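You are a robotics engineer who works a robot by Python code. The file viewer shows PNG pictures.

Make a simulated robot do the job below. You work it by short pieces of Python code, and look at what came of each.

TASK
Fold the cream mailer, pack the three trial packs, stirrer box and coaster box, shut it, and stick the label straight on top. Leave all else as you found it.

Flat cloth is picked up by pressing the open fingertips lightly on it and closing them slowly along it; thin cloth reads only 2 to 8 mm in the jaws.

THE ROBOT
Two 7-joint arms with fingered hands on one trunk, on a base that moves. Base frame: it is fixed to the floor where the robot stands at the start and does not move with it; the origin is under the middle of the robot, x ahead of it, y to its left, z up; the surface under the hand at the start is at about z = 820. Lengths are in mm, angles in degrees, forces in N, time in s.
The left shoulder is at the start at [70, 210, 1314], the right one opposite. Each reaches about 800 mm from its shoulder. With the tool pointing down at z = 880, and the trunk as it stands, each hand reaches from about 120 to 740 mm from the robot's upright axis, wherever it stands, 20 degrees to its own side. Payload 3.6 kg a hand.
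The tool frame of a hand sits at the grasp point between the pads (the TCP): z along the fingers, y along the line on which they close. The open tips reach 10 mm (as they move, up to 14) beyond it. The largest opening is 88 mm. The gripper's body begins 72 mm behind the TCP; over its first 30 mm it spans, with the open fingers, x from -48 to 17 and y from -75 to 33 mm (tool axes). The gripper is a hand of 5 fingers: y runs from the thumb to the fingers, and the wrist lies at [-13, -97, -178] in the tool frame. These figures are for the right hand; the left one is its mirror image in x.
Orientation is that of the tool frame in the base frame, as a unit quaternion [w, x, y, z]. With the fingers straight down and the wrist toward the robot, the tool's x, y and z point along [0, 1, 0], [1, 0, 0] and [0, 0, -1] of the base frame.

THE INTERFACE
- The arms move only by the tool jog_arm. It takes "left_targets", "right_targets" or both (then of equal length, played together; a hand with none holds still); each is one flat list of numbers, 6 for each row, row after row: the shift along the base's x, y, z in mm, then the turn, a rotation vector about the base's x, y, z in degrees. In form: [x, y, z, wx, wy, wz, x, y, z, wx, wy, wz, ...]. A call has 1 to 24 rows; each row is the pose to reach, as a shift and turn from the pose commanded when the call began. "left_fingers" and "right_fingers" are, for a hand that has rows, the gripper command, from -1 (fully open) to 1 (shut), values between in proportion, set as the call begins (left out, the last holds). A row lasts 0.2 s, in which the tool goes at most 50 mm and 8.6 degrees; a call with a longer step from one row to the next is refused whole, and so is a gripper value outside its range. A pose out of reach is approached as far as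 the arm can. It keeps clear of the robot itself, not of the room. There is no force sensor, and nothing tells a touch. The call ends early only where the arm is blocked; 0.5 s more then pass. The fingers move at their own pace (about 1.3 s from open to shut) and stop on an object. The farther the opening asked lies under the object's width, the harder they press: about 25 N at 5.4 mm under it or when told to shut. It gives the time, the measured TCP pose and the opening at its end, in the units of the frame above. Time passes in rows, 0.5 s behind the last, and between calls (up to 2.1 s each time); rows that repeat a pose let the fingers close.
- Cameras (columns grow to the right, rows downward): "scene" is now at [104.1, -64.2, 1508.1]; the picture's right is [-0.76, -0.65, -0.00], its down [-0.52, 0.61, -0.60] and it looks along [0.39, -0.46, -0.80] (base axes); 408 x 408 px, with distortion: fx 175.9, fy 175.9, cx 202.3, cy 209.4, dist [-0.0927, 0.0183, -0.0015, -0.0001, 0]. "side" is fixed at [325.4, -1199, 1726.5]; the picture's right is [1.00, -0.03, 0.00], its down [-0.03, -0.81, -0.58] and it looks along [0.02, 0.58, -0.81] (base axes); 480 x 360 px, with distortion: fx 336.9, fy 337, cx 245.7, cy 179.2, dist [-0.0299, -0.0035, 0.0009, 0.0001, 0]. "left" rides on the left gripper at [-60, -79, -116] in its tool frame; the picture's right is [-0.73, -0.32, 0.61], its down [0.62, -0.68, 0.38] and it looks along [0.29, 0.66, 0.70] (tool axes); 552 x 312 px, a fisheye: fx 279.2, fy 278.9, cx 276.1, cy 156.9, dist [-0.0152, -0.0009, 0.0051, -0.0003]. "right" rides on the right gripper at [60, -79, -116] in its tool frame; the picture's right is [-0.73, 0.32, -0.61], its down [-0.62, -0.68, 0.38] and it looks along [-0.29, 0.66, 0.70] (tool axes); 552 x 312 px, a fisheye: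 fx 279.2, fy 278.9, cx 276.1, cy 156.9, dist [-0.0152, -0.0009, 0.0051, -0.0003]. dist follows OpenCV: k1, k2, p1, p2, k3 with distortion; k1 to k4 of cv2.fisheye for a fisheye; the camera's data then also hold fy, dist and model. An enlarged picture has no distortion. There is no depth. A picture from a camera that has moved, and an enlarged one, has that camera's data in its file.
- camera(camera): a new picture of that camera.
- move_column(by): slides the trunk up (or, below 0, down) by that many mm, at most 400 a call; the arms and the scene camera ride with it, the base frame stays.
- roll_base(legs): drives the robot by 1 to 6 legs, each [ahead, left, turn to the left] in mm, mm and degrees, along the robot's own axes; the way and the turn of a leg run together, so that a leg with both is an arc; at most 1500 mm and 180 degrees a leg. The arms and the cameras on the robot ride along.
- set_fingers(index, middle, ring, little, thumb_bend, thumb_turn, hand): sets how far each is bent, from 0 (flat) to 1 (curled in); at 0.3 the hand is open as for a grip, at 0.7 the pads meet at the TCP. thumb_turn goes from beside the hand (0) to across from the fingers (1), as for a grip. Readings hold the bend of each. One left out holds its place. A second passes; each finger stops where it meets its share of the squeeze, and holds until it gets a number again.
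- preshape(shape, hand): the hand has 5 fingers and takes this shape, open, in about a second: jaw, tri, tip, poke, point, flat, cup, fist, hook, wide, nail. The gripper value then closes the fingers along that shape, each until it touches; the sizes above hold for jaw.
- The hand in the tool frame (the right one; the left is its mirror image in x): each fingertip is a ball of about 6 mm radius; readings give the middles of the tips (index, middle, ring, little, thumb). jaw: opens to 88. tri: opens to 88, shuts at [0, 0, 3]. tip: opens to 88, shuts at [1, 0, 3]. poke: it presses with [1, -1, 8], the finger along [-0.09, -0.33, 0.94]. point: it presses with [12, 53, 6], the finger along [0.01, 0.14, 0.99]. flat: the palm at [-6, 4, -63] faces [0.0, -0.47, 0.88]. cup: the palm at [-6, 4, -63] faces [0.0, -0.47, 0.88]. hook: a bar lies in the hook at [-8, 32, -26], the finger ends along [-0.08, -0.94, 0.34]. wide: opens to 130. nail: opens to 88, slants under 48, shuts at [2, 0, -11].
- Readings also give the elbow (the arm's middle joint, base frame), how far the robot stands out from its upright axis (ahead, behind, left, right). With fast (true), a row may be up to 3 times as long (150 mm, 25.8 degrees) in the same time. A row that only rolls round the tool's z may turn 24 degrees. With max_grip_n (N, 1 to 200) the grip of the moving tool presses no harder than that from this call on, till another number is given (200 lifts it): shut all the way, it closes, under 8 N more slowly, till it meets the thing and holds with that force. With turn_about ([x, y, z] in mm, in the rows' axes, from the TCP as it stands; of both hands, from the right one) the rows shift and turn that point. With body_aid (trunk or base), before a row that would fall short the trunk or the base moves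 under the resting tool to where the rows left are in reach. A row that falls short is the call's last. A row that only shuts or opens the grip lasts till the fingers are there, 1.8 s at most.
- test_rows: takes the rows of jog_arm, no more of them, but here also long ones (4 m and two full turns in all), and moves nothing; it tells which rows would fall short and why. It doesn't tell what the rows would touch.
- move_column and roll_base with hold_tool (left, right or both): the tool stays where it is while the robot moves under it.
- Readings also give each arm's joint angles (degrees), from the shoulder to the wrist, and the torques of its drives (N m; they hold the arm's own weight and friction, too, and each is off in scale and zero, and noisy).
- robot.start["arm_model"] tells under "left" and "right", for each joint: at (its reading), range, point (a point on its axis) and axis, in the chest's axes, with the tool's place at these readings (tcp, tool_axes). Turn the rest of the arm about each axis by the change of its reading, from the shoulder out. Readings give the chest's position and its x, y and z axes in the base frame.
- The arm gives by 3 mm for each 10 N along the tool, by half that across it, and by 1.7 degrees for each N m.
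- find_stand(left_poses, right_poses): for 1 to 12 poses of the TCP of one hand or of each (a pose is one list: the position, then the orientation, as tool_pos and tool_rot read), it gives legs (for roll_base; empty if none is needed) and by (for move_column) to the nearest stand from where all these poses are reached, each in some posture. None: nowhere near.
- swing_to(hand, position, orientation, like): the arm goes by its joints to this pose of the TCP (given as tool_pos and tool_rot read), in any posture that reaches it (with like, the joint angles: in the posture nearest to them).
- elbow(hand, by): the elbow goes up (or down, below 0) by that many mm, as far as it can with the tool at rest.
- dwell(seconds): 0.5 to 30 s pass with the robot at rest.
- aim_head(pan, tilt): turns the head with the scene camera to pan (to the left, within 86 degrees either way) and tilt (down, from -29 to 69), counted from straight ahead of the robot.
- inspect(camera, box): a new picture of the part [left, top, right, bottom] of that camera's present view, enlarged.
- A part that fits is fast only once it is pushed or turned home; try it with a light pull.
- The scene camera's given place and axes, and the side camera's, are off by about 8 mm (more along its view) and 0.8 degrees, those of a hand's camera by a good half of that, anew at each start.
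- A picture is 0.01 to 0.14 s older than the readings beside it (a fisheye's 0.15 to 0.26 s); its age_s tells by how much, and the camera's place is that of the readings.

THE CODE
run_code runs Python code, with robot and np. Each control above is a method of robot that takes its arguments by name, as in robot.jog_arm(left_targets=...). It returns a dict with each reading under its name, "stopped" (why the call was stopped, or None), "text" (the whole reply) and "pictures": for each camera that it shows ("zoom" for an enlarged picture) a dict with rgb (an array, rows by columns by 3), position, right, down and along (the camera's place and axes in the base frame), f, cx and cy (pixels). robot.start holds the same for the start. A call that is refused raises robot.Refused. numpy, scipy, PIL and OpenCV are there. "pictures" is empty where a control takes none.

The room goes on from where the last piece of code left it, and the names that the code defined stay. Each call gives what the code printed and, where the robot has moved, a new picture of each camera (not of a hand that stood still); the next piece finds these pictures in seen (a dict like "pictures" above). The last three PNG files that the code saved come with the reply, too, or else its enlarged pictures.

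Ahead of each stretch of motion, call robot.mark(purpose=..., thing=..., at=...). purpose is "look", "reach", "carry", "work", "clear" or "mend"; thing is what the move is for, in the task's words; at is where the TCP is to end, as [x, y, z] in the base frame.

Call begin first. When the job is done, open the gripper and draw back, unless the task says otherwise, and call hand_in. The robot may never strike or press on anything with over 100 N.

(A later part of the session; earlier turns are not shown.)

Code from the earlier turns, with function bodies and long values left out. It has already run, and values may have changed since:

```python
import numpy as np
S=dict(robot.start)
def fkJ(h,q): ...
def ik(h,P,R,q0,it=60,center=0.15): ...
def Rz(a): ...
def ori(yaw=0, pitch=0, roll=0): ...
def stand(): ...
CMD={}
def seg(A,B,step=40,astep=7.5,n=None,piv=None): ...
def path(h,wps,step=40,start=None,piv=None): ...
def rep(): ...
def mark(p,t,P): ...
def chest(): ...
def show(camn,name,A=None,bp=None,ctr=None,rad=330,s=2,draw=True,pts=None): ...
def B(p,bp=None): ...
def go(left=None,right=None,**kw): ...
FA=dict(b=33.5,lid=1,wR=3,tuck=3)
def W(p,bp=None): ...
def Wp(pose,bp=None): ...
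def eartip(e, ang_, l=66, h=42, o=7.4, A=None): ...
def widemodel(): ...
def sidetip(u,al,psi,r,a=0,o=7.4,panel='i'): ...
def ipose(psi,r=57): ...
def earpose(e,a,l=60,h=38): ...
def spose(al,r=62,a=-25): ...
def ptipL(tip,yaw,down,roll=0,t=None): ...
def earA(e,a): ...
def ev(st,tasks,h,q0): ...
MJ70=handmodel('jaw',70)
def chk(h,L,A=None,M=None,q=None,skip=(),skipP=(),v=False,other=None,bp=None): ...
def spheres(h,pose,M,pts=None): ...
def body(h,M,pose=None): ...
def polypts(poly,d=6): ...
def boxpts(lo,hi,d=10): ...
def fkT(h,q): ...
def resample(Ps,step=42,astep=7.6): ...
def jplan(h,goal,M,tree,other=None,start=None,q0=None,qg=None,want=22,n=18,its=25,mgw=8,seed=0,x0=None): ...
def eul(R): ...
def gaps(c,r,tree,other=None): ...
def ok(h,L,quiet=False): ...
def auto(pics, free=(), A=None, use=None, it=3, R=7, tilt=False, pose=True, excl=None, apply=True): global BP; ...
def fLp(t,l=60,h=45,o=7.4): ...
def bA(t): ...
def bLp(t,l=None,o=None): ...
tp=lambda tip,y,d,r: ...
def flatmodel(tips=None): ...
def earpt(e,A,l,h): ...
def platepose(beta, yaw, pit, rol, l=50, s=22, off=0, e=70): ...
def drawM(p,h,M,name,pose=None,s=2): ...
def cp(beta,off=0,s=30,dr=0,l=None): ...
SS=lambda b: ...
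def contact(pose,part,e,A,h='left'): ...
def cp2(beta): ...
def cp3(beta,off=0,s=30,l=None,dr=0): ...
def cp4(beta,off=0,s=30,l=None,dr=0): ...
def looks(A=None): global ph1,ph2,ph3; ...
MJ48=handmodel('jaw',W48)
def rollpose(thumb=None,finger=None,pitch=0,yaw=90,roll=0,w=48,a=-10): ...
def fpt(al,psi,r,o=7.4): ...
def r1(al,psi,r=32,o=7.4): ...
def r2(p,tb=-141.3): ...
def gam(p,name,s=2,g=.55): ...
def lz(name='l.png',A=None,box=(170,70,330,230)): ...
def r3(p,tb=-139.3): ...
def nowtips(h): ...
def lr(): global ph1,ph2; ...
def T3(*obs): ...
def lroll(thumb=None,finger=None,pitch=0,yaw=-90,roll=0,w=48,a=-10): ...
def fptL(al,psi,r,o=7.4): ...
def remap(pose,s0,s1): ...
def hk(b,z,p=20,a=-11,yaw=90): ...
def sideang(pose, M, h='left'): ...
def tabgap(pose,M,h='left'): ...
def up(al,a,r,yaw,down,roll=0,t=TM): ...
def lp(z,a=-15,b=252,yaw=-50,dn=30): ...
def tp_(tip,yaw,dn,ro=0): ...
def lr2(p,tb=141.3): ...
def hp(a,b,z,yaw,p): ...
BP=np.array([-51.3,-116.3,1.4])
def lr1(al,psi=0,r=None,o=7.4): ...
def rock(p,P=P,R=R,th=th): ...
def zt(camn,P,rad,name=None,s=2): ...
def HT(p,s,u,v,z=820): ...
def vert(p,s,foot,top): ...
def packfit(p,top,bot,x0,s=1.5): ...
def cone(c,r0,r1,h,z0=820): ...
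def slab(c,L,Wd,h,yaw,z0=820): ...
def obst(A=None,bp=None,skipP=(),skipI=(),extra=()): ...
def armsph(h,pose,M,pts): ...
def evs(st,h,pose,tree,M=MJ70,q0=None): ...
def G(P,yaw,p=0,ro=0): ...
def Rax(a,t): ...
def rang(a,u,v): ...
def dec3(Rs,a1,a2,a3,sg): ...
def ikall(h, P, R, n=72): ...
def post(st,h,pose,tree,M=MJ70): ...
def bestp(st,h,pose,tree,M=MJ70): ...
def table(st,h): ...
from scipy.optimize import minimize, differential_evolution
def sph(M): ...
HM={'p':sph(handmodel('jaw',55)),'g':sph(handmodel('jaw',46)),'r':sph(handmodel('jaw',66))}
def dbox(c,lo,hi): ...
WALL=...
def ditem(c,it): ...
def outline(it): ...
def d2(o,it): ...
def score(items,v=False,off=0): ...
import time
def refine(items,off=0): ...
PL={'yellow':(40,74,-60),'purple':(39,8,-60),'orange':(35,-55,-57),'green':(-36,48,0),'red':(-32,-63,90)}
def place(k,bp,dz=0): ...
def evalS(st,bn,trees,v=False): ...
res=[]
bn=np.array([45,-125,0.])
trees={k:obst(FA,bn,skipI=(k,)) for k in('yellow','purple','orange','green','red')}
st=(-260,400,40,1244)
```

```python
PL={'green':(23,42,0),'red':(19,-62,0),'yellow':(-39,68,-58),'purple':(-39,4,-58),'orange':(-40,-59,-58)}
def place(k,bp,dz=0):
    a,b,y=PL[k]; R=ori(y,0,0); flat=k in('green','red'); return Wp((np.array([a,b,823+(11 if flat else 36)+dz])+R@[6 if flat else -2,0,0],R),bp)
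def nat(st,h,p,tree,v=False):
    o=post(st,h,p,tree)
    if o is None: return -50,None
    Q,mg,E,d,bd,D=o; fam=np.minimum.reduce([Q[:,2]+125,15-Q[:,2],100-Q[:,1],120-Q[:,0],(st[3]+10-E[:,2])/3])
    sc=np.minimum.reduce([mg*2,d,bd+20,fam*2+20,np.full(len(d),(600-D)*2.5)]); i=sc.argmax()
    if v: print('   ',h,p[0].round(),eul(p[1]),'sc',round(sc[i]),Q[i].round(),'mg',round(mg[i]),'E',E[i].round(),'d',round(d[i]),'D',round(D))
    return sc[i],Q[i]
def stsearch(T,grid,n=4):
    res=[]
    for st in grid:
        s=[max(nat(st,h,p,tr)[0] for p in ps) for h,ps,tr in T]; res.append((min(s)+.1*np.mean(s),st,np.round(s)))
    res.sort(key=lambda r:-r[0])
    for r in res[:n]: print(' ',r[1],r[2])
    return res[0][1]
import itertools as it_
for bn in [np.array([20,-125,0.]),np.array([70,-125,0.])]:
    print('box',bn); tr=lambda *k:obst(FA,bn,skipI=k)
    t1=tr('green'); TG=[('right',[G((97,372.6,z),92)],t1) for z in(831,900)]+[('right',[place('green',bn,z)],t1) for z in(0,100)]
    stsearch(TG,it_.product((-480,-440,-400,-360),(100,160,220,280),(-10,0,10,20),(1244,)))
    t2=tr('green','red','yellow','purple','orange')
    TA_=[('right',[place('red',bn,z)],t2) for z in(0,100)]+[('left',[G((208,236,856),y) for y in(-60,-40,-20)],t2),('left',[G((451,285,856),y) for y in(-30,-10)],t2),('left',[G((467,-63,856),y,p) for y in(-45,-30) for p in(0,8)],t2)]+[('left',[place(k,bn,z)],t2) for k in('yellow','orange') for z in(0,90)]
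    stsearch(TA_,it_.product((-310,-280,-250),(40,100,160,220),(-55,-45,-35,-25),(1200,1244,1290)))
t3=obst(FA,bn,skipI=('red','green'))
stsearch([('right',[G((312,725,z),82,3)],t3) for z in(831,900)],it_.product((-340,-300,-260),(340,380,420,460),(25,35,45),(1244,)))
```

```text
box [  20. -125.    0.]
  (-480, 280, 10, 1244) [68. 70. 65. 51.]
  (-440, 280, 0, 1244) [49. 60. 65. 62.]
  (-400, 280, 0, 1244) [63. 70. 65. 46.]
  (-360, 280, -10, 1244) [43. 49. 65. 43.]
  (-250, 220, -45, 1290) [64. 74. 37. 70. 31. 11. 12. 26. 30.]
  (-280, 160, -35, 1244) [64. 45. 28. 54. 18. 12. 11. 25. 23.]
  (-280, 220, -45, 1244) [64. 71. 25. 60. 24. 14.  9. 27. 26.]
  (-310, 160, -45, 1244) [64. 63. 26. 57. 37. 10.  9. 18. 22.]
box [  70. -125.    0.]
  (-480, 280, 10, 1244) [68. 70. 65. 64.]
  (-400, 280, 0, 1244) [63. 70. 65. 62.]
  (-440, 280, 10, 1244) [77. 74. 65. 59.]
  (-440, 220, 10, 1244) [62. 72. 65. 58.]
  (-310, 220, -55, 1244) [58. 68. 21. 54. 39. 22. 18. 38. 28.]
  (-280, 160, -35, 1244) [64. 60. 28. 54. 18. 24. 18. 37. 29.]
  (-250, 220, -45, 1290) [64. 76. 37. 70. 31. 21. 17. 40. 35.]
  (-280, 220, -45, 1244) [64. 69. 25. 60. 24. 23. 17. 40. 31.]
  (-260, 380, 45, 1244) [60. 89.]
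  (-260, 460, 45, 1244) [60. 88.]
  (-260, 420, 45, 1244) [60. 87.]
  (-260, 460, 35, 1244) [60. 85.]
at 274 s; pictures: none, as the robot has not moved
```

```python
PL['yellow']=(-38,68,45)
def place(k,bp,dz=0):
    a,b,y=PL[k]; R=ori(y,0,0); flat=k in('green','red'); return Wp((np.array([a,b,823+(11 if flat else 36)+dz])+R@[6 if flat else (2 if y>0 else -2),0,0],R),bp)
for bn in [np.array([45,-120,0.]),np.array([75,-120,0.])]:
    print('box',bn); tr=lambda *k:obst(FA,bn,skipI=k)
    t1=tr('green','yellow'); TG=[('right',[G((97,372.6,z),92)],t1) for z in(831,900)]+[('right',[place(k,bn,z)],t1) for k in('green','yellow') for z in(0,100)]+[('right',[G((208,236,856),y) for y in(20,35,50)],t1)]
    sg=stsearch(TG,it_.product((-480,-440,-400),(200,240,280,320),(0,10,20),(1244,)),3)
    t2=tr('green','red','yellow','purple','orange')
    TA_=[('right',[place('red',bn,z)],t2) for z in(0,100)]+[('left',[G((451,285,856),y) for y in(-30,-10)],t2),('left',[G((467,-63,856),y,p) for y in(-45,-30) for p in(0,8)],t2)]+[('left',[place(k,bn,z)],t2) for k in('purple','orange') for z in(0,90)]
    sa=stsearch(TA_,it_.product((-320,-295,-270),(100,140,180,220,260),(-60,-50,-40),(1244,)),3)
    for st,T in((sg,TG),(sa,TA_)):
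        for h,ps,t in T: nat(st,h,max(ps,key=lambda p:nat(st,h,p,t)[0]),t,True)
P,R=CMD['left']
for da in(95,125): 
    L=path('left',[(P+[da,5,3],Rz(-2)@R,25)]); chk('left',L); print(ok('left',L))
```

```text
box [  45. -120.    0.]
  (-440, 320, 0, 1244) [64. 67. 65. 68. 75. 61. 63.]
  (-440, 280, 0, 1244) [49. 60. 65. 63. 78. 63. 60.]
  (-400, 240, 0, 1244) [48. 56. 65. 47. 63. 42. 51.]
  (-270, 260, -50, 1244) [64. 72. 56. 27. 28. 22. 38. 27.]
  (-320, 180, -50, 1244) [64. 69. 53. 30. 25. 21. 29. 27.]
  (-320, 100, -40, 1244) [64. 56. 64. 38. 23. 20. 27. 24.]
    right [ 97. 373. 831.] [92. -0.  0.] sc 64 [ 64.   9. -90.  53. -74.  49. 118.] mg 32 E [ -92.   94. 1110.] d 125 D 561
    right [ 97. 373. 900.] [92. -0.  0.] sc 67 [  77.   13. -101.   65.  -64.   46.  125.] mg 35 E [ -73.   70. 1172.] d 127 D 536
    right [ 68. -72. 834.] [ 0. -0.  0.] sc 65 [ 59.  70. -95.  92.  41. -28.  54.] mg 52 E [-257. -166. 1176.] d 65 D 457
    right [ 68. -72. 934.] [ 0. -0.  0.] sc 68 [ 35.  76. -51. 104.  54. -46.  35.] mg 35 E [-298. -180. 1177.] d 126 D 415
    right [  6. -51. 859.] [45. -0.  0.] sc 75 [  7.  70. -28.  95.  94. -44. -45.] mg 37 E [-328. -171. 1131.] d 88 D 447
    right [  6. -51. 959.] [45. -0.  0.] sc 61 [  4.  80. -16. 105.  98. -50. -36.] mg 31 E [-336. -188. 1185.] d 153 D 410
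    right [208. 236. 856.] [20. -0.  0.] sc 63 [ 54.  20. -65.  63.  41. -49.  24.] mg 32 E [-121.   33. 1080.] d 63 D 539
    right [  64. -176.  834.] [ 0. -0.  0.] sc 64 [ 66.  27. -98.  80.  62. -32.  15.] mg 49 E [-302. -201. 1127.] d 64 D 495
    right [  64. -176.  934.] [ 0. -0.  0.] sc 72 [ 73.  32. -91.  92.  65. -45.  16.] mg 36 E [-319. -219. 1165.] d 130 D 457
    left [451. 285. 856.] [-10.  -0.   0.] sc 56 [ 26.  82. -58.  88.  39. -39.  76.] mg 42 E [ 197.  502. 1190.] d 67 D 469
    left [467. -63. 856.] [-30.   8.   0.] sc 27 [  72.   27. -109.   34. -119.   27. -121.] mg 32 E [ 200.  209. 1148.] d 99 D 589
    left [   4. -117.  859.] [-58.  -0.   0.] sc 28 [  81.   11. -119.  101. -147.   67.  -74.] mg 14 E [ 159.  136. 1180.] d 50 D 425
    left [   4. -117.  949.] [-58.  -0.   0.] sc 22 [  94.   13. -116.  110. -135.   70.  -75.] mg 11 E [ 170.  138. 1252.] d 67 D 389
    left [   3. -180.  859.] [-58.  -0.   0.] sc 38 [  79.    4. -116.   85. -142.   62.  -82.] mg 19 E [ 127.  109. 1173.] d 38 D 481
    left [   3. -180.  949.] [-58.  -0.   0.] sc 27 [  92.    6. -114.   94. -130.   65.  -83.] mg 16 E [ 141.  110. 1244.] d 59 D 450
box [  75. -120.    0.]
  (-400, 280, 0, 1244) [63. 70. 65. 62. 78. 62. 69.]
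  (-440, 320, 0, 1244) [64. 67. 65. 70. 80. 60. 79.]
  (-400, 320, 0, 1244) [76. 71. 65. 66. 76. 60. 72.]
  (-320, 180, -50, 1244) [64. 72. 53. 30. 33. 26. 38. 29.]
  (-320, 100, -40, 1244) [64. 61. 64. 38. 31. 25. 36. 28.]
  (-295, 140, -40, 1244) [64. 62. 58. 51. 28. 24. 36. 29.]
    right [ 97. 373. 831.] [92. -0.  0.] sc 63 [ 62.   8. -91.  63. -84.  45. 131.] mg 31 E [ -56.   56. 1102.] d 125 D 541
    right [ 97. 373. 900.] [92. -0.  0.] sc 70 [ 73.  12. -97.  73. 101. -45. -40.] mg 35 E [ -36.   37. 1155.] d 127 D 514
    right [ 98. -72. 834.] [ 0. -0.  0.] sc 65 [ 59.  69. -95.  99.  32. -33.  64.] mg 45 E [-213. -204. 1172.] d 65 D 433
    right [ 98. -72. 934.] [ 0. -0.  0.] sc 62 [  51.   76.  -71.  111. -132.   47. -132.] mg 32 E [-246. -220. 1191.] d 126 D 389
    right [ 36. -51. 859.] [45. -0.  0.] sc 78 [  6.  69. -28. 103.  84. -42. -34.] mg 39 E [-291. -209. 1125.] d 88 D 420
    right [ 36. -51. 959.] [45. -0.  0.] sc 62 [  5.  79. -18. 113.  91. -48. -26.] mg 31 E [-296. -227. 1182.] d 153 D 380
    right [208. 236. 856.] [20. -0.  0.] sc 69 [ 67.  23. -93.  75.  43. -45.  51.] mg 36 E [ -59.  -20. 1127.] d 69 D 511
    right [  94. -176.  834.] [ 0. -0.  0.] sc 64 [  68.    9. -102.   71.   56.  -34.   29.] mg 32 E [-268. -239. 1126.] d 64 D 522
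    right [  94. -176.  934.] [ 0. -0.  0.] sc 72 [ 78.  14. -98.  83.  61. -45.  30.] mg 36 E [-278. -265. 1176.] d 130 D 485
    left [451. 285. 856.] [-10.  -0.   0.] sc 53 [  17.   84.  -50.   73. -121.   26. -127.] mg 43 E [ 142.  431. 1194.] d 57 D 516
    left [467. -63. 856.] [-30.   8.   0.] sc 30 [  72.   37. -109.   35. -108.   21. -135.] mg 33 E [ 170.  177. 1152.] d 56 D 588
    left [  34. -117.  859.] [-58.  -0.   0.] sc 33 [  78.   34. -118.  115.   23.  -64.  100.] mg 17 E [ 171.  159. 1176.] d 61 D 372
    left [  34. -117.  949.] [-58.  -0.   0.] sc 26 [  92.   37. -117.  124. -143.   68.  -83.] mg 13 E [ 181.  166. 1240.] d 79 D 330
    left [  33. -180.  859.] [-58.  -0.   0.] sc 38 [  76.   26. -112.  102.   29.  -62.   94.] mg 19 E [ 150.  120. 1165.] d 46 D 423
    left [  33. -180.  949.] [-58.  -0.   0.] sc 29 [  89.   28. -111.  111. -138.   66.  -88.] mg 15 E [ 163.  123. 1230.] d 62 D 387
 margin [1, 4, 12, 24] 
 clear []   
 q [  84.   15. -123.   72.  -45.   30.  118.] elb [-112.  294. 1200.]
True
 margin [1, 4, 9, 19, 31, 38] 
 clear []   
 q [  75.   15. -106.   61.  -60.   42.  120.] elb [-120.  290. 1158.]
True
at 274 s; pictures: scene, side
```

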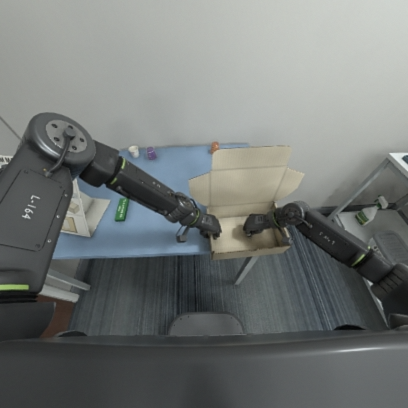

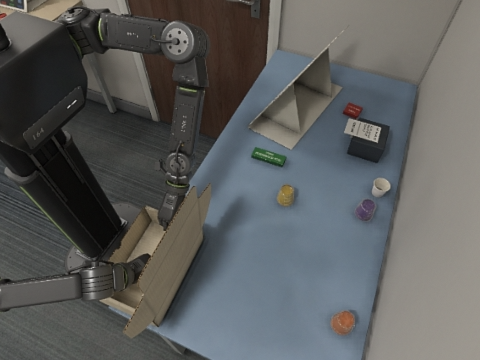

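```python
bn=np.array([65,-120,0.]); t2=obst(FA,bn,skipI=('green','red','yellow','purple','orange'))
for y in(-75,-90,-105,-120):
    PL['purple']=(-39,2,y); PL['orange']=(-39,-61,y); print('yaw',y)
    TA_=[('right',[place('red',bn,z)],t2) for z in(0,100)]+[('left',[G((451,285,856),y_) for y_ in(-30,-10)],t2),('left',[G((467,-63,856),y_,p) for y_ in(-45,-30) for p in(0,8)],t2)]+[('left',[place(k,bn,z)],t2) for k in('purple','orange') for z in(0,90)]
    sa=stsearch(TA_,it_.product((-320,-295,-270),(100,140,180,220,260),(-60,-50,-40,-30),(1244,)),2)
    for h,ps,t in TA_[3:]: nat(sa,h,max(ps,key=lambda p:nat(sa,h,p,t)[0]),t,True)
    its=[('g',23,42,0),('r',19,-62,0),('p',-38,68,45)]
    for k in('purple','orange'):
        P,R=place(k,np.zeros(3)); c=(HM['p'][0]*[-1,1,1])@R.T+P-[0,0,823]; r=HM['p'][1]
        print('  clear',k,[round((dbox(c,*w)-r).min()) for w in WALL],[round((ditem(c,j)-r).min()) for j in its]); its.append(('p',*PL[k]))
```

```text
yaw -75
  (-295, 220, -50, 1244) [64. 70. 55. 33. 40. 40. 36. 40.]
  (-295, 140, -40, 1244) [64. 60. 58. 51. 38. 36. 33. 40.]
    left [467. -63. 856.] [-30.   8.   0.] sc 33 [  72.   33. -109.   36. -116.   24. -125.] mg 34 E [ 188.  196. 1152.] d 76 D 587
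    left [  24. -119.  859.] [-75.  -0.   0.] sc 40 [  77.   29. -115.  109.   26.  -54.   84.] mg 27 E [ 184.  175. 1168.] d 42 D 397
    left [  24. -119.  949.] [-75.  -0.   0.] sc 40 [  85.   33. -108.  118. -141.   61. -102.] mg 20 E [ 198.  187. 1213.] d 62 D 358
    left [  24. -182.  859.] [-75.  -0.   0.] sc 36 [  75.   20. -110.   94.   34.  -51.   76.] mg 30 E [ 159.  136. 1159.] d 36 D 450
    left [  24. -182.  949.] [-75.  -0.   0.] sc 40 [  84.   24. -104.  104. -136.   58. -109.] mg 23 E [ 176.  144. 1206.] d 40 D 416
  clear purple [21, 72, 63, 73] [21, 17, 1]
  clear orange [21, 72, 103, 10] [52, 15, 62, -2]
yaw -90
  (-295, 140, -40, 1244) [64. 60. 58. 51. 43. 40. 39. 34.]
  (-295, 220, -50, 1244) [64. 70. 55. 33. 39. 49. 38. 34.]
    left [467. -63. 856.] [-30.   8.   0.] sc 51 [  60.   31.  -70.   42. -136.   33. -143.] mg 28 E [ 169.  201. 1112.] d 56 D 580
    left [  24. -118.  859.] [-90.  -0.   0.] sc 43 [ 39.  34. -72. 114.  32. -60.  26.] mg 21 E [ 126.  258. 1039.] d 45 D 374
    left [  24. -118.  949.] [-90.  -0.   0.] sc 40 [  70.   38.  -93.  124. -136.   58. -135.] mg 20 E [ 190.  227. 1154.] d 54 D 333
    left [  24. -181.  859.] [-90.  -0.   0.] sc 39 [ 39.  22. -67. 102.  33. -62.  19.] mg 19 E [ 103.  201. 1022.] d 40 D 423
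    left [  24. -181.  949.] [-90.  -0.   0.] sc 34 [  62.   27.  -80.  111. -135.   64. -145.] mg 17 E [ 164.  179. 1112.] d 34 D 387
  clear purple [28, 55, 63, 74] [28, 17, -4]
  clear orange [28, 55, 103, 11] [44, 17, 59, -7]
yaw -105
  (-320, 100, -40, 1244) [64. 59. 64. 38. 42. 39. 40. 32.]
  (-320, 180, -50, 1244) [64. 69. 53. 30. 38. 41. 38. 30.]
    left [467. -63. 856.] [-30.   8.   0.] sc 38 [  73.   33. -110.   38. -105.   19. -142.] mg 30 E [ 161.  164. 1154.] d 56 D 585
    left [  24. -117.  859.] [-105.   -0.    0.] sc 42 [ 27.  39. -55. 115.  49. -60.  -8.] mg 21 E [  83.  265. 1025.] d 45 D 372
    left [  24. -117.  949.] [-105.   -0.    0.] sc 39 [ 53.  47. -72. 124.  59. -59.   8.] mg 20 E [ 147.  252. 1111.] d 45 D 331
    left [  24. -180.  859.] [-105.   -0.    0.] sc 40 [ 34.  28. -58. 103.  48. -61.  -8.] mg 20 E [  81.  201. 1018.] d 42 D 417
    left [  24. -180.  949.] [-105.   -0.    0.] sc 32 [ 52.  34. -67. 113.  58. -64.   5.] mg 17 E [ 135.  190. 1086.] d 32 D 380
  clear purple [18, 30, 58, 67] [35, 22, -2]
  clear orange [18, 30, 92, 4] [37, 23, 60, -5]
yaw -120
  (-320, 100, -40, 1244) [64. 59. 64. 38. 29. 27. 29. 20.]
  (-320, 180, -50, 1244) [64. 69. 53. 30. 27. 24. 28. 18.]
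    left [467. -63. 856.] [-30.   8.   0.] sc 38 [  73.   33. -110.   38. -105.   19. -142.] mg 30 E [ 161.  164. 1154.] d 56 D 585
    left [  24. -117.  859.] [-120.   -0.    0.] sc 29 [  29.   37.  -54.  110. -118.   63.  151.] mg 18 E [  87.  253. 1026.] d 29 D 392
    left [  24. -117.  949.] [-120.   -0.    0.] sc 27 [ 43.  42. -58. 119.  70. -67. -17.] mg 14 E [ 128.  245. 1076.] d 27 D 353
    left [  24. -180.  859.] [-120.   -0.    0.] sc 29 [  36.   27.  -57.   98. -119.   64.  151.] mg 17 E [  84.  190. 1023.] d 29 D 436
    left [  24. -180.  949.] [-120.   -0.    0.] sc 20 [ 49.  31. -61. 107.  69. -68. -17.] mg 13 E [ 126.  182. 1074.] d 20 D 401
  clear purple [8, 8, 56, 63] [28, 29, 5]
  clear orange [8, 8, 87, 0] [31, 18, 65, 3]
at 274 s; pictures: none, as the robot has not moved
```

```python
def placeH(h,k,bp,dz=0,yaw=None,ab=None):
    a,b,y=PL[k]; y=y if yaw is None else yaw; a,b=(a,b) if ab is None else ab; R=ori(y,0,0); flat=k in('green','red'); s=1 if h=='right' else -1
    return Wp((np.array([a,b,823+(11 if flat else 36)+dz])+R@[s*(6 if flat else 2),0,0],R),bp)
PL.update(yellow=(-38,70,40),purple=(-38,4,20),orange=(-38,-62,-58))
for bn in [np.array([35,-125,0.]),np.array([75,-125,0.])]:
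    print('box',bn); t2=obst(FA,bn,skipI=('green','red','yellow','purple','orange'))
    TP=[('right',[G((451,285,856),y_,p) for y_ in(15,35) for p in(0,7)],t2)]+[('right',[placeH('right','purple',bn,z,y) for y in(-20,0,25)],t2) for z in(0,90)]
    sp=stsearch(TP,it_.product((-350,-320,-290),(240,290,340,390),(10,20,30,40),(1244,)),3)
    for h,ps,t in TP: nat(sp,h,max(ps,key=lambda p:nat(sp,h,p,t)[0]),t,True)
    TA2=TP+[('right',[G((97,372.6,z),92)],t2) for z in(831,880)]+[('right',[placeH('right',k,bn,z)],t2) for k in('green',) for z in(0,100)]+[('right',[G((208,236,856),y) for y in(20,35,50)],t2)]+[('right',[placeH('right','yellow',bn,z,y) for y in(-20,0,25)],t2) for z in(0,90)]
    sp=stsearch(TA2,it_.product((-350,-320,-290),(240,290,340,390),(10,20,30),(1244,)),3)
    for h,ps,t in TA2: nat(sp,h,max(ps,key=lambda p:nat(sp,h,p,t)[0]),t,True)
```

```text
box [  35. -125.    0.]
  (-350, 390, 40, 1244) [85. 19. -4.]
  (-350, 340, 40, 1244) [79. 17. -8.]
  (-290, 390, 40, 1244) [ 69.   6. -10.]
    right [451. 285. 856.] [15. -0.  0.] sc 85 [ 54.  64. -77.  51.  78. -29.  20.] mg 49 E [ 110.  161. 1156.] d 90 D 564
    right [  -2. -119.  859.] [-20.  -0.   0.] sc 19 [-35.  97. -97.  99. 124.  68.  37.] mg 13 E [  38.   42. 1255.] d 93 D 433
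    right [  -2. -119.  949.] [-20.  -0.   0.] sc -4 [-50. 108. -96. 108. 120.  78.  47.] mg 3 E [  69.   78. 1291.] d 114 D 398
  (-320, 390, 30, 1244) [ 79.  14. -17.  52.  38.   7. -27.  44.   6. -29.]
  (-350, 390, 30, 1244) [ 73.  14. -21.  63.  49.   2. -30.  47.   2. -29.]
  (-320, 390, 10, 1244) [  1.   0. -28.  67.  65.  15. -15.  48.  -3. -32.]
    right [451. 285. 856.] [15. -0.  0.] sc 79 [ 68.  54. -96.  55.  72. -29.  31.] mg 51 E [ 123.  138. 1165.] d 83 D 557
    right [  -3. -119.  859.] [ 0. -0.  0.] sc 14 [-55. 103. -74.  99. 111.  72.  23.] mg 9 E [  31.    1. 1263.] d 94 D 434
    right [  -2. -119.  949.] [-20.  -0.   0.] sc -17 [-60. 119. -82. 116. 121.  79.  41.] mg 2 E [  80.   54. 1303.] d 110 D 368
    right [ 97. 373. 831.] [92. -0.  0.] sc 52 [  -8.   58.  -22.  118. -112.   49.  144.] mg 26 E [ -24.   26. 1073.] d 71 D 358
    right [ 97. 373. 880.] [92. -0.  0.] sc 38 [  -6.   66.  -21.  125. -109.   50.  151.] mg 19 E [  -6.   13. 1107.] d 69 D 328
    right [ 58. -77. 834.] [ 0. -0.  0.] sc 7 [-54. 107. -62. 101. 116.  60.  19.] mg 12 E [  47.   14. 1272.] d 65 D 424
    right [ 58. -77. 934.] [ 0. -0.  0.] sc -27 [-60. 124. -75. 113. 114.  76.  31.] mg 5 E [  94.   76. 1313.] d 84 D 379
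    right [208. 236. 856.] [20. -0.  0.] sc 44 [-24.  88. -20. 120.  16. -38.  83.] mg 24 E [  13.  -11. 1215.] d 44 D 351
    right [ -4. -53. 859.] [25. -0.  0.] sc 6 [-60. 107. -68. 104.  99.  75.   5.] mg 6 E [  48.   15. 1267.] d 91 D 414
    right [ -2. -53. 949.] [-20.  -0.   0.] sc -29 [-57. 124. -79. 130. 125.  79.  31.] mg 2 E [  91.   76. 1323.] d 122 D 307
box [  75. -125.    0.]
  (-320, 390, 40, 1244) [81. 19.  0.]
  (-290, 390, 40, 1244) [69. 21. -3.]
  (-350, 390, 40, 1244) [89. 21. -4.]
    right [451. 285. 856.] [35. -0.  0.] sc 81 [ 49.  69. -74.  56. 104. -28. -20.] mg 53 E [ 129.  136. 1162.] d 82 D 556
    right [  38. -119.  859.] [-20.  -0.   0.] sc 19 [-40.  98. -91.  98. 125.  66.  38.] mg 15 E [  72.   46. 1256.] d 93 D 435
    right [  38. -119.  949.] [-20.  -0.   0.] sc 0 [ -64.  109.  -85.  108.  -57.  -81. -130.] mg 0 E [ 111.   90. 1275.] d 109 D 399
  (-320, 390, 10, 1244) [  1.   7. -17.  78.  65.  25.  -2.  69.   7. -20.]
  (-290, 290, 10, 1244) [ 29.   5. -27.  64.  56.  28.  -2.  41.  15. -24.]
  (-290, 340, 10, 1244) [ 55.  -2. -28.  70.  59.  21.  -9.  52.   9. -24.]
    right [451. 285. 856.] [15.  7.  0.] sc 1 [  59.    7.  -11.   18. -157.   34.  166.] mg 6 E [  64.  215. 1112.] d 115 D 600
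    right [  36. -119.  859.] [25. -0.  0.] sc 7 [  61.  106. -115.   92.   -6.   21.   77.] mg 32 E [-220. -110. 1264.] d 91 D 456
    right [  36. -119.  949.] [25. -0.  0.] sc -17 [ 55. 118. -97. 102. -30.  28. 103.] mg 29 E [-263.  -99. 1310.] d 175 D 422
    right [ 97. 373. 831.] [92. -0.  0.] sc 78 [ 58.  48. -94. 105.  80. -36. -31.] mg 39 E [  11.   27. 1123.] d 93 D 411
    right [ 97. 373. 880.] [92. -0.  0.] sc 65 [ 66.  51. -96. 112.  82. -38. -26.] mg 32 E [  18.   17. 1154.] d 100 D 385
    right [ 98. -77. 834.] [ 0. -0.  0.] sc 25 [  61.   98. -113.  100.    7.   -9.   88.] mg 34 E [-178. -108. 1242.] d 65 D 428
    right [ 98. -77. 934.] [ 0. -0.  0.] sc -2 [  60.  111.  -97.  112. -114.   19. -151.] mg 21 E [-235. -107. 1284.] d 126 D 383
    right [208. 236. 856.] [20. -0.  0.] sc 69 [ 50.  62. -82. 109.  31. -46.  58.] mg 35 E [ -37.  -31. 1140.] d 69 D 396
    right [ 38. -53. 859.] [-20.  -0.   0.] sc 7 [  52.  106. -109.  121.   -1.  -33.  110.] mg 23 E [-212. -109. 1273.] d 93 D 347
    right [ 36. -53. 949.] [25. -0.  0.] sc -20 [  61.  120. -100.  116.  -57.   21.  131.] mg 27 E [-280.  -98. 1303.] d 175 D 366
at 274 s; pictures: none, as the robot has not moved
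```

```python
def curst(): c,_=chest(); a,b,h=stand(); return (a,b,h,c[2])
def trk(st,h,L,q0,tree,M=MJ70,center=.05,v=False,skip=()):
    x,y,hd,zc=st; Rb=Rz(hd); c=np.array([x,y,zc])+Rb@[3,0,0]; q=np.array(q0,float); out=[]
    M={k:m for k,m in M.items() if k not in skip}
    for p in L:
        qp=q; q,e,mg,pts=ik(h,Rb.T@(p[0]-c),Rb.T@p[1],q,20,center); pts=pts@Rb.T+c
        cs,r=armsph(h,p,M,pts); d=np.minimum(tree.query(cs)[0]-r-1.5,535-cs[:,0]-r)
        Cl=(cs[-14:-6]-c)@Rb; bd=(np.hypot(np.maximum(np.abs(Cl[:,0])-20,0),np.maximum(np.abs(Cl[:,1])-40,0))-110-48).min()
        out.append((mg if e<3 else -e,d[:-14].min(),d[-14:].min(),bd,np.abs(q-qp).max()))
    out=np.array(out)
    if v: print('  mg',out[:,0].round().astype(int).tolist(),'\n  hand',out[:,1].round().astype(int).tolist(),'\n  arm',out[:,2].round().astype(int).tolist(),'\n  body',out[:,3].min().round(),'dq',out[:,4].max().round(),'q',q.round(),'E',pts[3].round())
    trk.E=pts[3]
    return q,out
def upz(p,z): return (np.array([p[0][0],p[0][1],z],float),p[1])
bn=np.array([65,-122,0.]); t2=obst(FA,bn,skipI=('green','yellow','purple','red'))
s0=curst(); trav=(np.array([-90,-190,965.]),ori(70,5,0))
q1,o=trk(s0,'right',path('right',[upz(CMD['right'],930),trav]),S['right_joint angles'],obst(FA,BP),MJ48,v=True)
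def seq(st,yy=20,yp=15,ypl=(35,20)):
    cur=remap(trav,s0,st); out={}
    for k,g,pl in [('green',G((97,372.6,831),92),placeH('right','green',bn)),('yellow',G((208,236,856),yy),placeH('right','yellow',bn,0,ypl[0])),('purple',G((451,285,856),yp,5),placeH('right','purple',bn,0,ypl[1]))]:
        via=(np.array([30,130,955.]),ori(25,0,0))
        w=([via] if k!='green' else [])+[upz(g,g[0][2]+70),g]; out[k+'>']=path('right',w,start=cur)
        out[k+'<']=path('right',[upz(g,g[0][2]+60),via,upz(pl,950),pl,upz(pl,945)],start=g); cur=upz(pl,945)
    return out
for st in[(-400,280,0,1244),(-290,340,10,1244),(-300,300,15,1244),(-290,260,15,1244),(-320,340,20,1244),(-290,340,10,1290)]:
    print(st); q=q1
    for k,L in seq(st).items():
        q,o=trk(st,'right',L,q,t2); print('  ',k,len(L),'mg',o[:,0].min().round(),'arm',o[:,2].min().round(),'body',o[:,3].min().round(),'dq',o[:,4].max().round(),q.round(),trk.E.round())
```

```text
mg [25, 23, 21, 25, 24] 
  hand [28, 41, 43, 62, 62] 
  arm [76, 79, 82, 107, 135] 
  body 258.0 dq 8.0 q [ 29.  72. -43. 120. -84.  52. 140.] E [-359. -462. 1158.]
(-400, 280, 0, 1244)
   green> 11 mg 20.0 arm 92.0 body 198.0 dq 10.0 [ 56.   8. -79.  63. -95.  52. 131.] [ -71.   59. 1077.]
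   green< 23 mg -89.0 arm 56.0 body 106.0 dq 20.0 [   9.   23.   15.  114. -153.   81.  172.] [-258.  -53.  972.]
   yellow> 14 mg -89.0 arm 78.0 body 88.0 dq 10.0 [  29.   -3.  -18.   75. -164.   67.  172.] [-155.   98.  992.]
   yellow< 19 mg -89.0 arm 81.0 body 87.0 dq 11.0 [  -9.   57.    8.  117. -110.   66.  163.] [-327. -187. 1078.]
   purple> 19 mg -363.0 arm -35.0 body 98.0 dq 35.0 [  54.    8.  -57.   24. -156.   47.  172.] [ -70.   53. 1079.]
   purple< 27 mg -1322.0 arm -35.0 body 153.0 dq 176.0 [170. 147.  90.   2.   3.  81. 104.] [-376.  -71.  976.]
(-290, 340, 10, 1244)
   green> 7 mg 12.0 arm 54.0 body 192.0 dq 8.0 [  31.   37.  -62.  108. -119.   57.  152.] [ -11.   12. 1029.]
   green< 23 mg -72.0 arm 59.0 body 107.0 dq 16.0 [ -30.   26.   51.  128. -130.   81.  172.] [-270.  -26. 1005.]
   yellow> 14 mg -74.0 arm 79.0 body 53.0 dq 11.0 [   0.    5.   -2.  115. -164.   78.  172.] [-148.  126.  939.]
   yellow< 19 mg -72.0 arm 82.0 body 58.0 dq 11.0 [-52.  33.  57. 126. -97.  73. 139.] [-332.  -68. 1081.]
   purple> 19 mg -72.0 arm 60.0 body 97.0 dq 15.0 [  48.    3.  -10.   40. -164.   46.  172.] [  63.  178. 1063.]
   purple< 27 mg -72.0 arm 59.0 body 95.0 dq 16.0 [ -50.   31.   63.  119. -100.   72.  144.] [-331.  -62. 1073.]
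(-300, 300, 15, 1244)
   green> 7 mg 8.0 arm 41.0 body 190.0 dq 9.0 [  29.   35.  -58.  106. -123.   58.  155.] [   1.    6. 1020.]
   green< 23 mg -88.0 arm 49.0 body 70.0 dq 13.0 [ -31.   20.   53.  133. -134.   81.  172.] [-267.  -38.  995.]
   yellow> 14 mg -88.0 arm 78.0 body 37.0 dq 11.0 [  -0.    2.   -0.  115. -164.   78.  172.] [-146.  114.  938.]
   yellow< 19 mg -88.0 arm 82.0 body 43.0 dq 13.0 [ -53.   26.   59.  132. -101.   73.  143.] [-333.  -84. 1071.]
   purple> 19 mg -88.0 arm 57.0 body 71.0 dq 16.0 [  48.    4.   -8.   41. -164.   46.  172.] [  66.  162. 1062.]
   purple< 27 mg -88.0 arm 55.0 body 70.0 dq 16.0 [ -51.   23.   65.  125. -104.   74.  147.] [-334.  -76. 1063.]
(-290, 260, 15, 1244)
   green> 8 mg 5.0 arm 12.0 body 171.0 dq 9.0 [  29.   27.  -58.  103. -128.   61.  158.] [   9.    3. 1004.]
   green< 23 mg -104.0 arm 22.0 body 33.0 dq 12.0 [ -29.   15.   49.  140. -140.   81.  172.] [-263.  -51.  981.]
   yellow> 14 mg -110.0 arm 76.0 body 13.0 dq 11.0 [  -0.   -2.   -4.  116. -164.   78.  172.] [-144.   99.  938.]
   yellow< 19 mg -106.0 arm 77.0 body 13.0 dq 15.0 [ -52.   22.   55.  140. -107.   74.  148.] [-332. -107. 1061.]
   purple> 19 mg -106.0 arm 46.0 body 35.0 dq 16.0 [  48.    1.  -10.   41. -164.   46.  172.] [  71.  142. 1061.]
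   purple< 27 mg -108.0 arm 46.0 body 35.0 dq 16.0 [ -50.   19.   62.  134. -108.   74.  151.] [-337.  -95. 1053.]
(-320, 340, 20, 1244)
   green> 6 mg 12.0 arm 71.0 body 219.0 dq 8.0 [  26.   47.  -55.  110. -116.   52.  152.] [  -4.   11. 1049.]
   green< 23 mg -66.0 arm 60.0 body 103.0 dq 19.0 [ -35.   22.   63.  124. -127.   80.  170.] [-269.  -13. 1012.]
   yellow> 14 mg -67.0 arm 79.0 body 64.0 dq 10.0 [  -2.    7.   11.  115. -164.   78.  172.] [-150.  134.  940.]
   yellow< 19 mg -66.0 arm 82.0 body 70.0 dq 10.0 [-55.  25.  66. 123. -95.  74. 135.] [-328.  -49. 1083.]
   purple> 19 mg -66.0 arm 62.0 body 115.0 dq 15.0 [  45.   12.   -2.   44. -164.   48.  172.] [  60.  188. 1056.]
   purple< 27 mg -66.0 arm 61.0 body 113.0 dq 15.0 [-53.  24.  71. 115. -98.  73. 140.] [-325.  -45. 1076.]
(-290, 340, 10, 1290)
   green> 7 mg 17.0 arm 55.0 body 184.0 dq 11.0 [  27.   34.  -62.  100. -120.   53.  145.] [ -25.   23. 1058.]
   green< 23 mg -36.0 arm 64.0 body 85.0 dq 14.0 [ -25.   18.   49.  123. -135.   79.  163.] [-266.   14. 1025.]
   yellow> 14 mg -36.0 arm 78.0 body 50.0 dq 7.0 [  -2.    5.   -2.  108. -164.   69.  172.] [-159.  123.  985.]
   yellow< 19 mg -36.0 arm 81.0 body 51.0 dq 11.0 [ -49.   30.   50.  122. -101.   69.  134.] [-332.  -54. 1111.]
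   purple> 19 mg -36.0 arm 64.0 body 80.0 dq 28.0 [  60.    1.  -17.    8. -159.   26.  172.] [  91.  200. 1161.]
   purple< 27 mg -1345.0 arm 4.0 body -76.0 dq 151.0 [ -66.  -23. -147.    2. -164.  -81.  172.] [-465.  235. 1200.]
at 274 s; pictures: none, as the robot has not moved
```

```python
def cands(st,h,p,tree,M=MJ70,sep=22,mn=8):
    o=post(st,h,p,tree,M)
    if o is None: return []
    Q,mg,E,d,bd,D=o; sc=np.minimum(np.minimum(mg*2,d),bd+20); used=[]
    for i in np.argsort(-sc):
        if sc[i]>mn*2 and all(np.abs(Q[i]-Q[j]).max()>sep for j in used): used.append(i)
    return Q[used]
def seq2(st,keys,yy=25,yp=20,ypl=(35,20)):
    out=[]; cur=None
    for k,g,pl in [('green',G((97,372.6,831),92),placeH('right','green',bn)),('yellow',G((208,236,856),yy),placeH('right','yellow',bn,0,ypl[0])),('purple',G((451,285,856),yp,5),placeH('right','purple',bn,0,ypl[1]))]:
        if k not in keys: continue
        via=(np.array([40,120,955.]),ori(25,0,0))
        if cur is None: out=[upz(g,g[0][2]+70)]; out+=path('right',[g],start=out[-1])
        else: out+=path('right',[via,upz(g,g[0][2]+70),g],start=cur)
        out+=path('right',[upz(g,g[0][2]+60),via,upz(pl,950),pl,upz(pl,945)],start=g); cur=out[-1]
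    return out
t0=time.time()
for st,keys in[((-400,280,0,1244),('green','yellow')),((-290,340,10,1244),('green','yellow','purple')),((-300,300,15,1244),('green','yellow','purple')),((-320,350,20,1244),('green','yellow','purple'))]:
    L=seq2(st,keys); print(st,len(L)); R_=[]
    for q in cands(st,'right',L[0],t2,sep=30)[:12]:
        qe,o=trk(st,'right',L,q,t2); R_.append((min(o[:,0].min()*2,o[:,2].min()),q.round(),o[:,0].min().round(),o[:,2].min().round(),o[:,3].min().round(),o[:,4].max().round(),qe.round()))
    for r in sorted(R_,key=lambda r:-r[0])[:3]: print('  ',*r[1:])
print(time.time()-t0)
```

```text
(-400, 280, 0, 1244) 58
   [  90.    6. -124.   73.  137.  -29.  -55.] 14.0 58.0 218.0 16.0 [ 57.  88. -80. 117.  82. -33.  -6.]
   [ 74.  12. -97.  73. 101. -45. -40.] 14.0 58.0 212.0 16.0 [ 57.  88. -80. 117.  82. -33.  -6.]
   [ 53.   9. -64.  73.  74. -66. -42.] 14.0 59.0 186.0 16.0 [ 54.  88. -77. 117.  82. -33.  -6.]
(-290, 340, 10, 1244) 103
   [  32.   37.  -54.  117. -118.   68.  157.] -66.0 48.0 72.0 16.0 [ -50.   31.   63.  119. -100.   72.  144.]
   [ 101.   30. -138.  117. -117.   11. -161.] -85.0 25.0 164.0 21.0 [  24.  124.  -88.  119. -135.  -15. -141.]
   [  86.   40. -118.  117.   72.  -27.   -1.] -86.0 23.0 164.0 16.0 [ 40. 124. -95. 119.   2.  11.  77.]
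(-300, 300, 15, 1244) 103
   [  29.   33.  -49.  115. -122.   71.  160.] -78.0 43.0 56.0 16.0 [ -51.   23.   65.  125. -104.   74.  147.]
   [  98.   32. -133.  115. -118.   16. -158.] -116.0 11.0 154.0 19.0 [  38.  128.  -99.  125. -136.   -8. -143.]
   [  90.   37. -123.  115.   67.  -24.   11.] -118.0 13.0 154.0 16.0 [  48.  129. -103.  125.  -13.    6.   91.]
(-320, 350, 20, 1244) 103
   [  24.   49.  -44.  119. -113.   63.  156.] -52.0 49.0 76.0 18.0 [-53.  25.  72. 112. -97.  73. 139.]
   [  49.   58.  -75.  119. -108.   47.  164.] -52.0 49.0 76.0 25.0 [-53.  25.  72. 112. -97.  73. 139.]
   [  98.   50. -135.  119.   73.  -17.    1.] -59.0 34.0 193.0 15.0 [  51.  131. -108.  112.    0.   17.   78.]
21.594720125198364
at 274 s; pictures: none, as the robot has not moved
```

```python
st=(-290,340,10,1244); L=seq2(st,('green','yellow','purple'))
qe,o=trk(st,'right',L,[86,40,-118,117,72,-27,-1],t2)
print(o[:,0].round().astype(int).tolist()); print(o[:,2].round().astype(int).tolist())
for i in np.where(o[:,0]<5)[0][:8]: print(i,L[i][0].round(),eul(L[i][1]))
```

```text
[27, 31, 36, 32, 28, 22, 16, 10, 6, 1, -18, -45, -68, -85, -47, -5, 5, 10, 16, 20, 24, 30, 25, 20, 16, 11, 7, 2, -18, -53, -85, -49, -9, 4, 10, 16, 20, 24, 27, 24, 21, 16, 10, 4, -6, -47, -86, -50, -7, 5, 11, 17, 20, 23, 27, 23, 20, 18, 11, 5, -5, -49, -86, -40, 1, 6, 13, 20, 23, 23, 24, 25, 28, 31, 35, 40, 36, 41, 36, 32, 29, 27, 25, 25, 24, 20, 13, 7, 1, -40, -86, -52, -9, 4, 11, 17, 22, 26, 30, 28, 31, 27, 23]
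[41, 31, 33, 34, 36, 56, 80, 100, 114, 126, 125, 125, 132, 138, 143, 148, 143, 135, 127, 125, 103, 65, 101, 125, 127, 134, 140, 146, 147, 142, 138, 127, 122, 107, 93, 77, 63, 48, 40, 47, 58, 73, 89, 105, 122, 127, 137, 148, 161, 163, 164, 164, 149, 119, 89, 118, 146, 164, 164, 163, 161, 148, 137, 127, 119, 94, 74, 62, 49, 38, 31, 27, 27, 32, 50, 45, 49, 45, 48, 28, 23, 24, 27, 35, 46, 59, 72, 92, 118, 127, 137, 150, 165, 170, 173, 176, 179, 151, 121, 92, 120, 148, 176]
9 [ 65. 232. 927.] [55. -0.  0.]
10 [ 59. 204. 934.] [47. -0.  0.]
11 [ 53. 176. 941.] [40. -0.  0.]
12 [ 46. 148. 948.] [32. -0.  0.]
13 [ 40. 120. 955.] [25. -0.  0.]
14 [ 50.  81. 954.] [20. -0.  0.]
15 [ 59.  42. 953.] [15. -0.  0.]
16 [ 69.   4. 952.] [10. -0.  0.]
at 274 s; pictures: none, as the robot has not moved
```

```python
BP=np.array([-49.6,-125.5,2.3]); BN=np.array([65,-122,0.])
Pr,Rr=CMD['right']; RR=path('right',[(Pr+[0,0,45],Rr,30),(np.array([-70,-175,950.]),ori(66,6,0),40)])
P,R=CMD['left']; Pe=W(B(P),BN); Re=Rz(-1)@R
LL=[(P,R)]*3+seg((P,R),(P+[6,0,3],R),n=1)+seg((P+[6,0,3],R),(Pe+[0,0,3],Re),n=6)+[(Pe,Re)]
print(Pe,len(RR),len(LL)); chk('right',RR,M=MJ48); chk('left',LL)
mark('carry','cream mailer',Pe)
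go(left=LL,right=RR,right_fingers=-0.72); BP=BN.copy()
pb=show('scene','b.png',rad=300); pc=show('side','c.png',rad=330)
```

```text
[ 52.84800004   8.60584542 855.27298164] 5 11
 margin [28, 29, 31, 29, 27] 
 clear [16, 38, 46, 51, 59]   
 q [ 40.  70. -56. 117. -87.  46. 145.] elb [-340. -456. 1157.]
 margin [1, 2, 2, 2, 2, 5, 10, 19, 31, 39, 39] 
 clear []   
 q [  73.   16. -102.   63.  -67.   42.  124.] elb [-124.  296. 1148.]
left [ 51.6   6.7 857.3] err [-1.2 -1.9  2. ] 0.3 w 11.0 q [  92.    6. -141.   66.   -6.   27.   93.] elb [-104.  247. 1229.]
right [ -70.3 -171.4  951.6] err [-0.3  3.6  1.6] 0.3 w 75.9 q [ 23.  63. -35. 118. -94.  56. 147.] elb [-350. -445. 1113.]
at 278 s; pictures: scene, right, left, side, b.png, c.png
```

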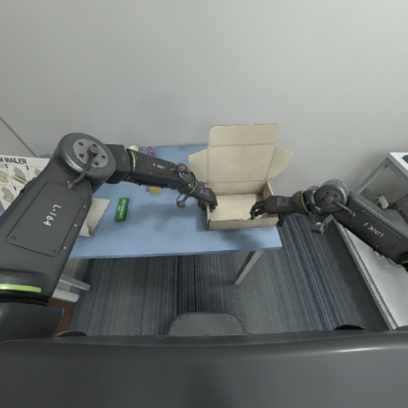

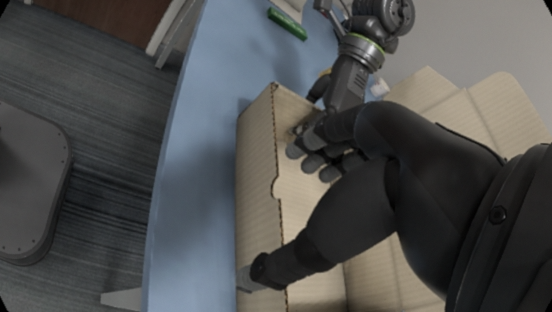

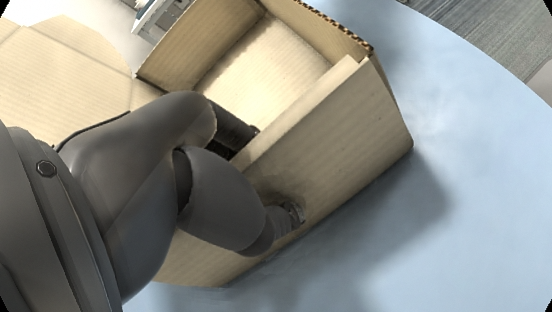

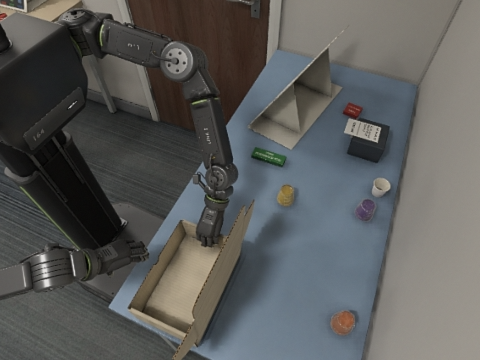

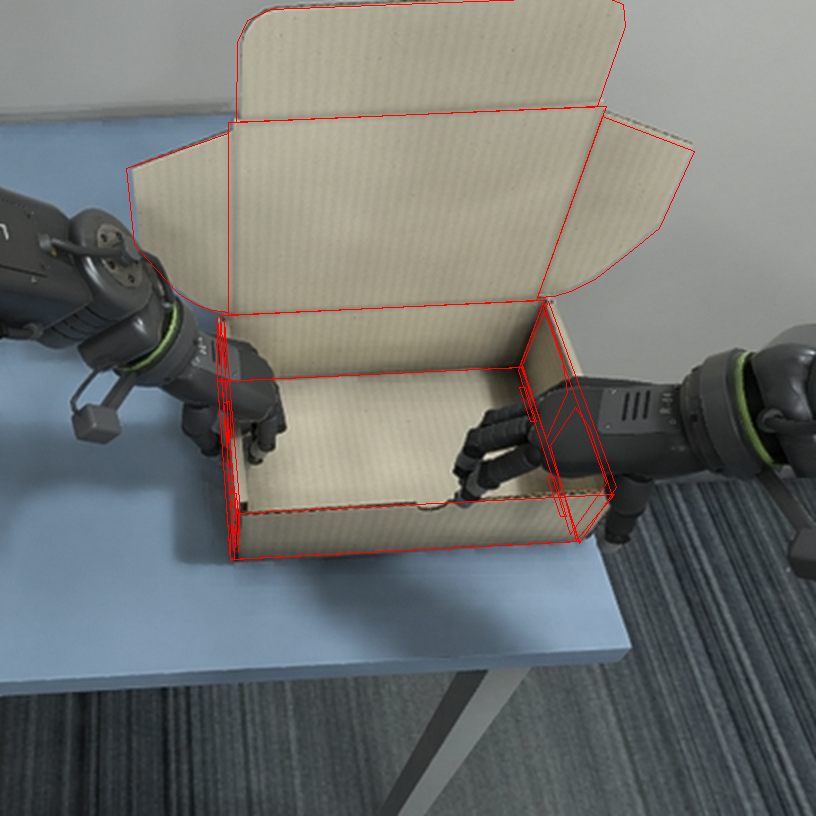

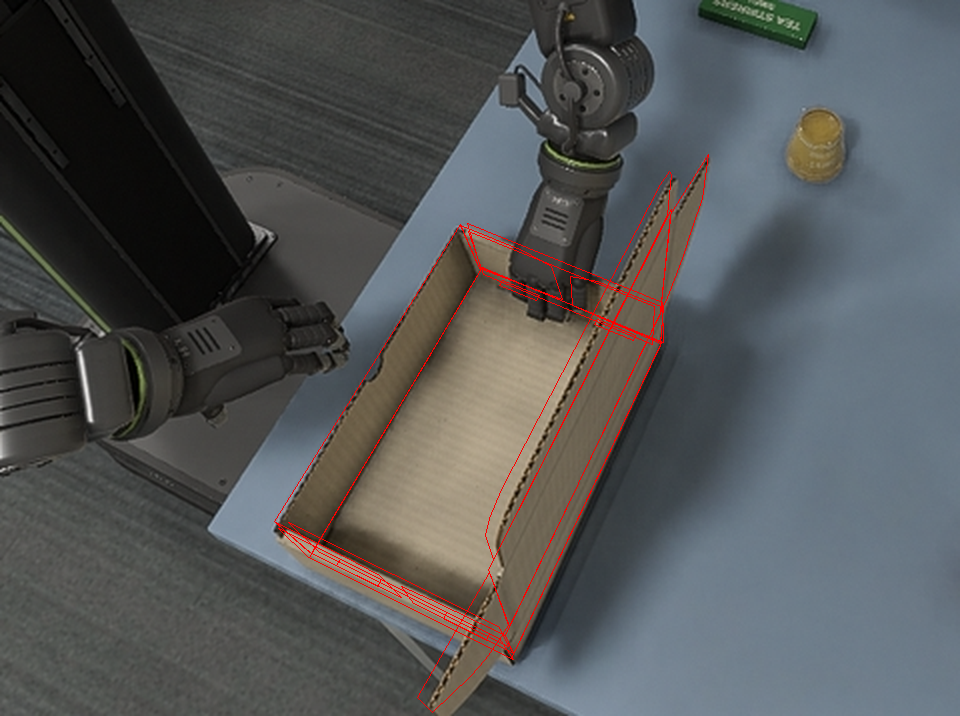

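```python
BP=np.array([66,-123.5,.6]); s0=curst()
SB=(-270,400,45,1244); SG=(-420,290,0,1244); SB2=(-300,290,28,1244); SA=(-320,100,-40,1244); SC=(-420,-122,0,1244)
def arcst(a,b,t):
    a=np.array(a,float); b=np.array(b,float); th=np.radians(b[2]-a[2]); d=b[:2]-a[:2]
    if abs(th)<1e-3: p=a[:2]+d*t
    else: p=a[:2]+(Rz(np.degrees(th*(t-1)/2))@np.r_[d,0])[:2]*np.sin(th*t/2)/np.sin(th/2)
    return (p[0],p[1],a[2]+(b[2]-a[2])*t,a[3]+(b[3]-a[3])*t)
def sweep(h,q,sts,tree,M=MJ70,held=None):
    p,r,pts,J=fkJ(h,q); cs,rr=armsph(h,(p,r),M,pts); out=[]
    if held is not None: cs=np.vstack([cs,p+r@held[:3]]); rr=np.r_[rr,held[3]]
    for a,b in zip(sts[:-1],sts[1:]):
        m=[]
        for t in np.linspace(0,1,21):
            x,y,hd,zc=arcst(a,b,t); c=(cs+[3,0,0])@Rz(hd).T+[x,y,zc]; qq=np.maximum(np.maximum(np.array([-106,-269,740])-c,c-np.array([530,1000,820])),0)
            m.append(min((tree.query(c)[0]-rr).min(),(np.linalg.norm(qq,axis=1)-rr).min()))
        out.append(round(min(m)))
    return out
def inR(st,P,yaw,p=0,ro=0): return (Rz(st[2])@np.array(P,float)+[st[0],st[1],0],ori(yaw+st[2],p,ro))
tall=obst(FA,BP); tno=obst(FA,BP,skipI=('orange','purple','yellow','green','red'))
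P,R=CMD['left']
for Pp,y,p in [((330,100,940),-60,25),((300,120,910),-55,20),((320,160,900),-45,25),((280,200,880),-45,15),((330,60,940),-65,20)]:
    pk=inR(s0,Pp,y,p); L=path('left',[(P+[0,0,75],R,30),(np.array([-30,50,945.]),ori(-80,8,0)),pk])
    q,o=trk(s0,'left',L,S['left_joint angles'],tall,MJ48,0); print(Pp,len(L),o[:,0].min().round(),o[3:,1].min().round(),q.round(),trk.E.round(),sweep('left',q,[s0,SB,SG,SB2,SA],tall))
    st_=inR(SA,Pp,y,p); g=G((467,-63,856),-32,6); L2=path('left',[(np.array([150,200,960.]),ori(-45,15,0)),(np.array([330,110,945.]),ori(-35,10,0)),upz(g,925),g],start=st_)
    q2,o=trk(SA,'left',L2,q,tno,MJ70,0); print('    orange',st_[0].round(),o[:,:4].min(0).round(),q2.round(),trk.E.round())
```

```text
(330, 100, 940) 10 5.0 27.0 [  80.   70. -128.  139.  -30.  -18.   88.] [-282.  523. 1205.] [58, 58, 49, 2]
    orange [ -3. -36. 940.] [-11.   2.  51. 160.] [ 68.  33. -92.  34.  76. -25.  20.] [ 156.  162. 1139.]
(300, 120, 910) 11 3.0 27.0 [  81.   70. -138.  141.  -34.  -27.   89.] [-286.  525. 1203.] [72, 71, 63, 15]
    orange [-13.  -1. 910.] [-12.   2.  52. 143.] [ 68.  33. -94.  34.  78. -24.  21.] [ 156.  162. 1140.]
(320, 160, 900) 11 5.0 27.0 [  63.   79. -123.  137.  -53.  -27.  105.] [-335.  540. 1192.] [62, 56, 56, -5]
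    orange [ 28.  17. 900.] [  1.   2.  38. 161.] [ 60.  31. -65.  34.  58. -31.  15.] [ 147.  165. 1116.]
(280, 200, 880) 13 0.0 27.0 [  82.   85. -145.  139.  -41.  -23.   92.] [-364.  549. 1215.] [62, 61, 61, -6]
    orange [ 23.  73. 880.] [  1.   2.  49. 169.] [ 66.  33. -88.  34.  73. -26.  20.] [ 155.  163. 1135.]
(330, 60, 940) 10 5.0 27.0 [  92.   54. -136.  138.  -19.  -24.   88.] [-210.  478. 1230.] [40, 43, 29, 12]
    orange [-29. -66. 940.] [-29.   2.  60. 145.] [  75.   31. -118.   34.   97.  -18.   21.] [ 160.  152. 1159.]
at 278 s; pictures: none, as the robot has not moved
```

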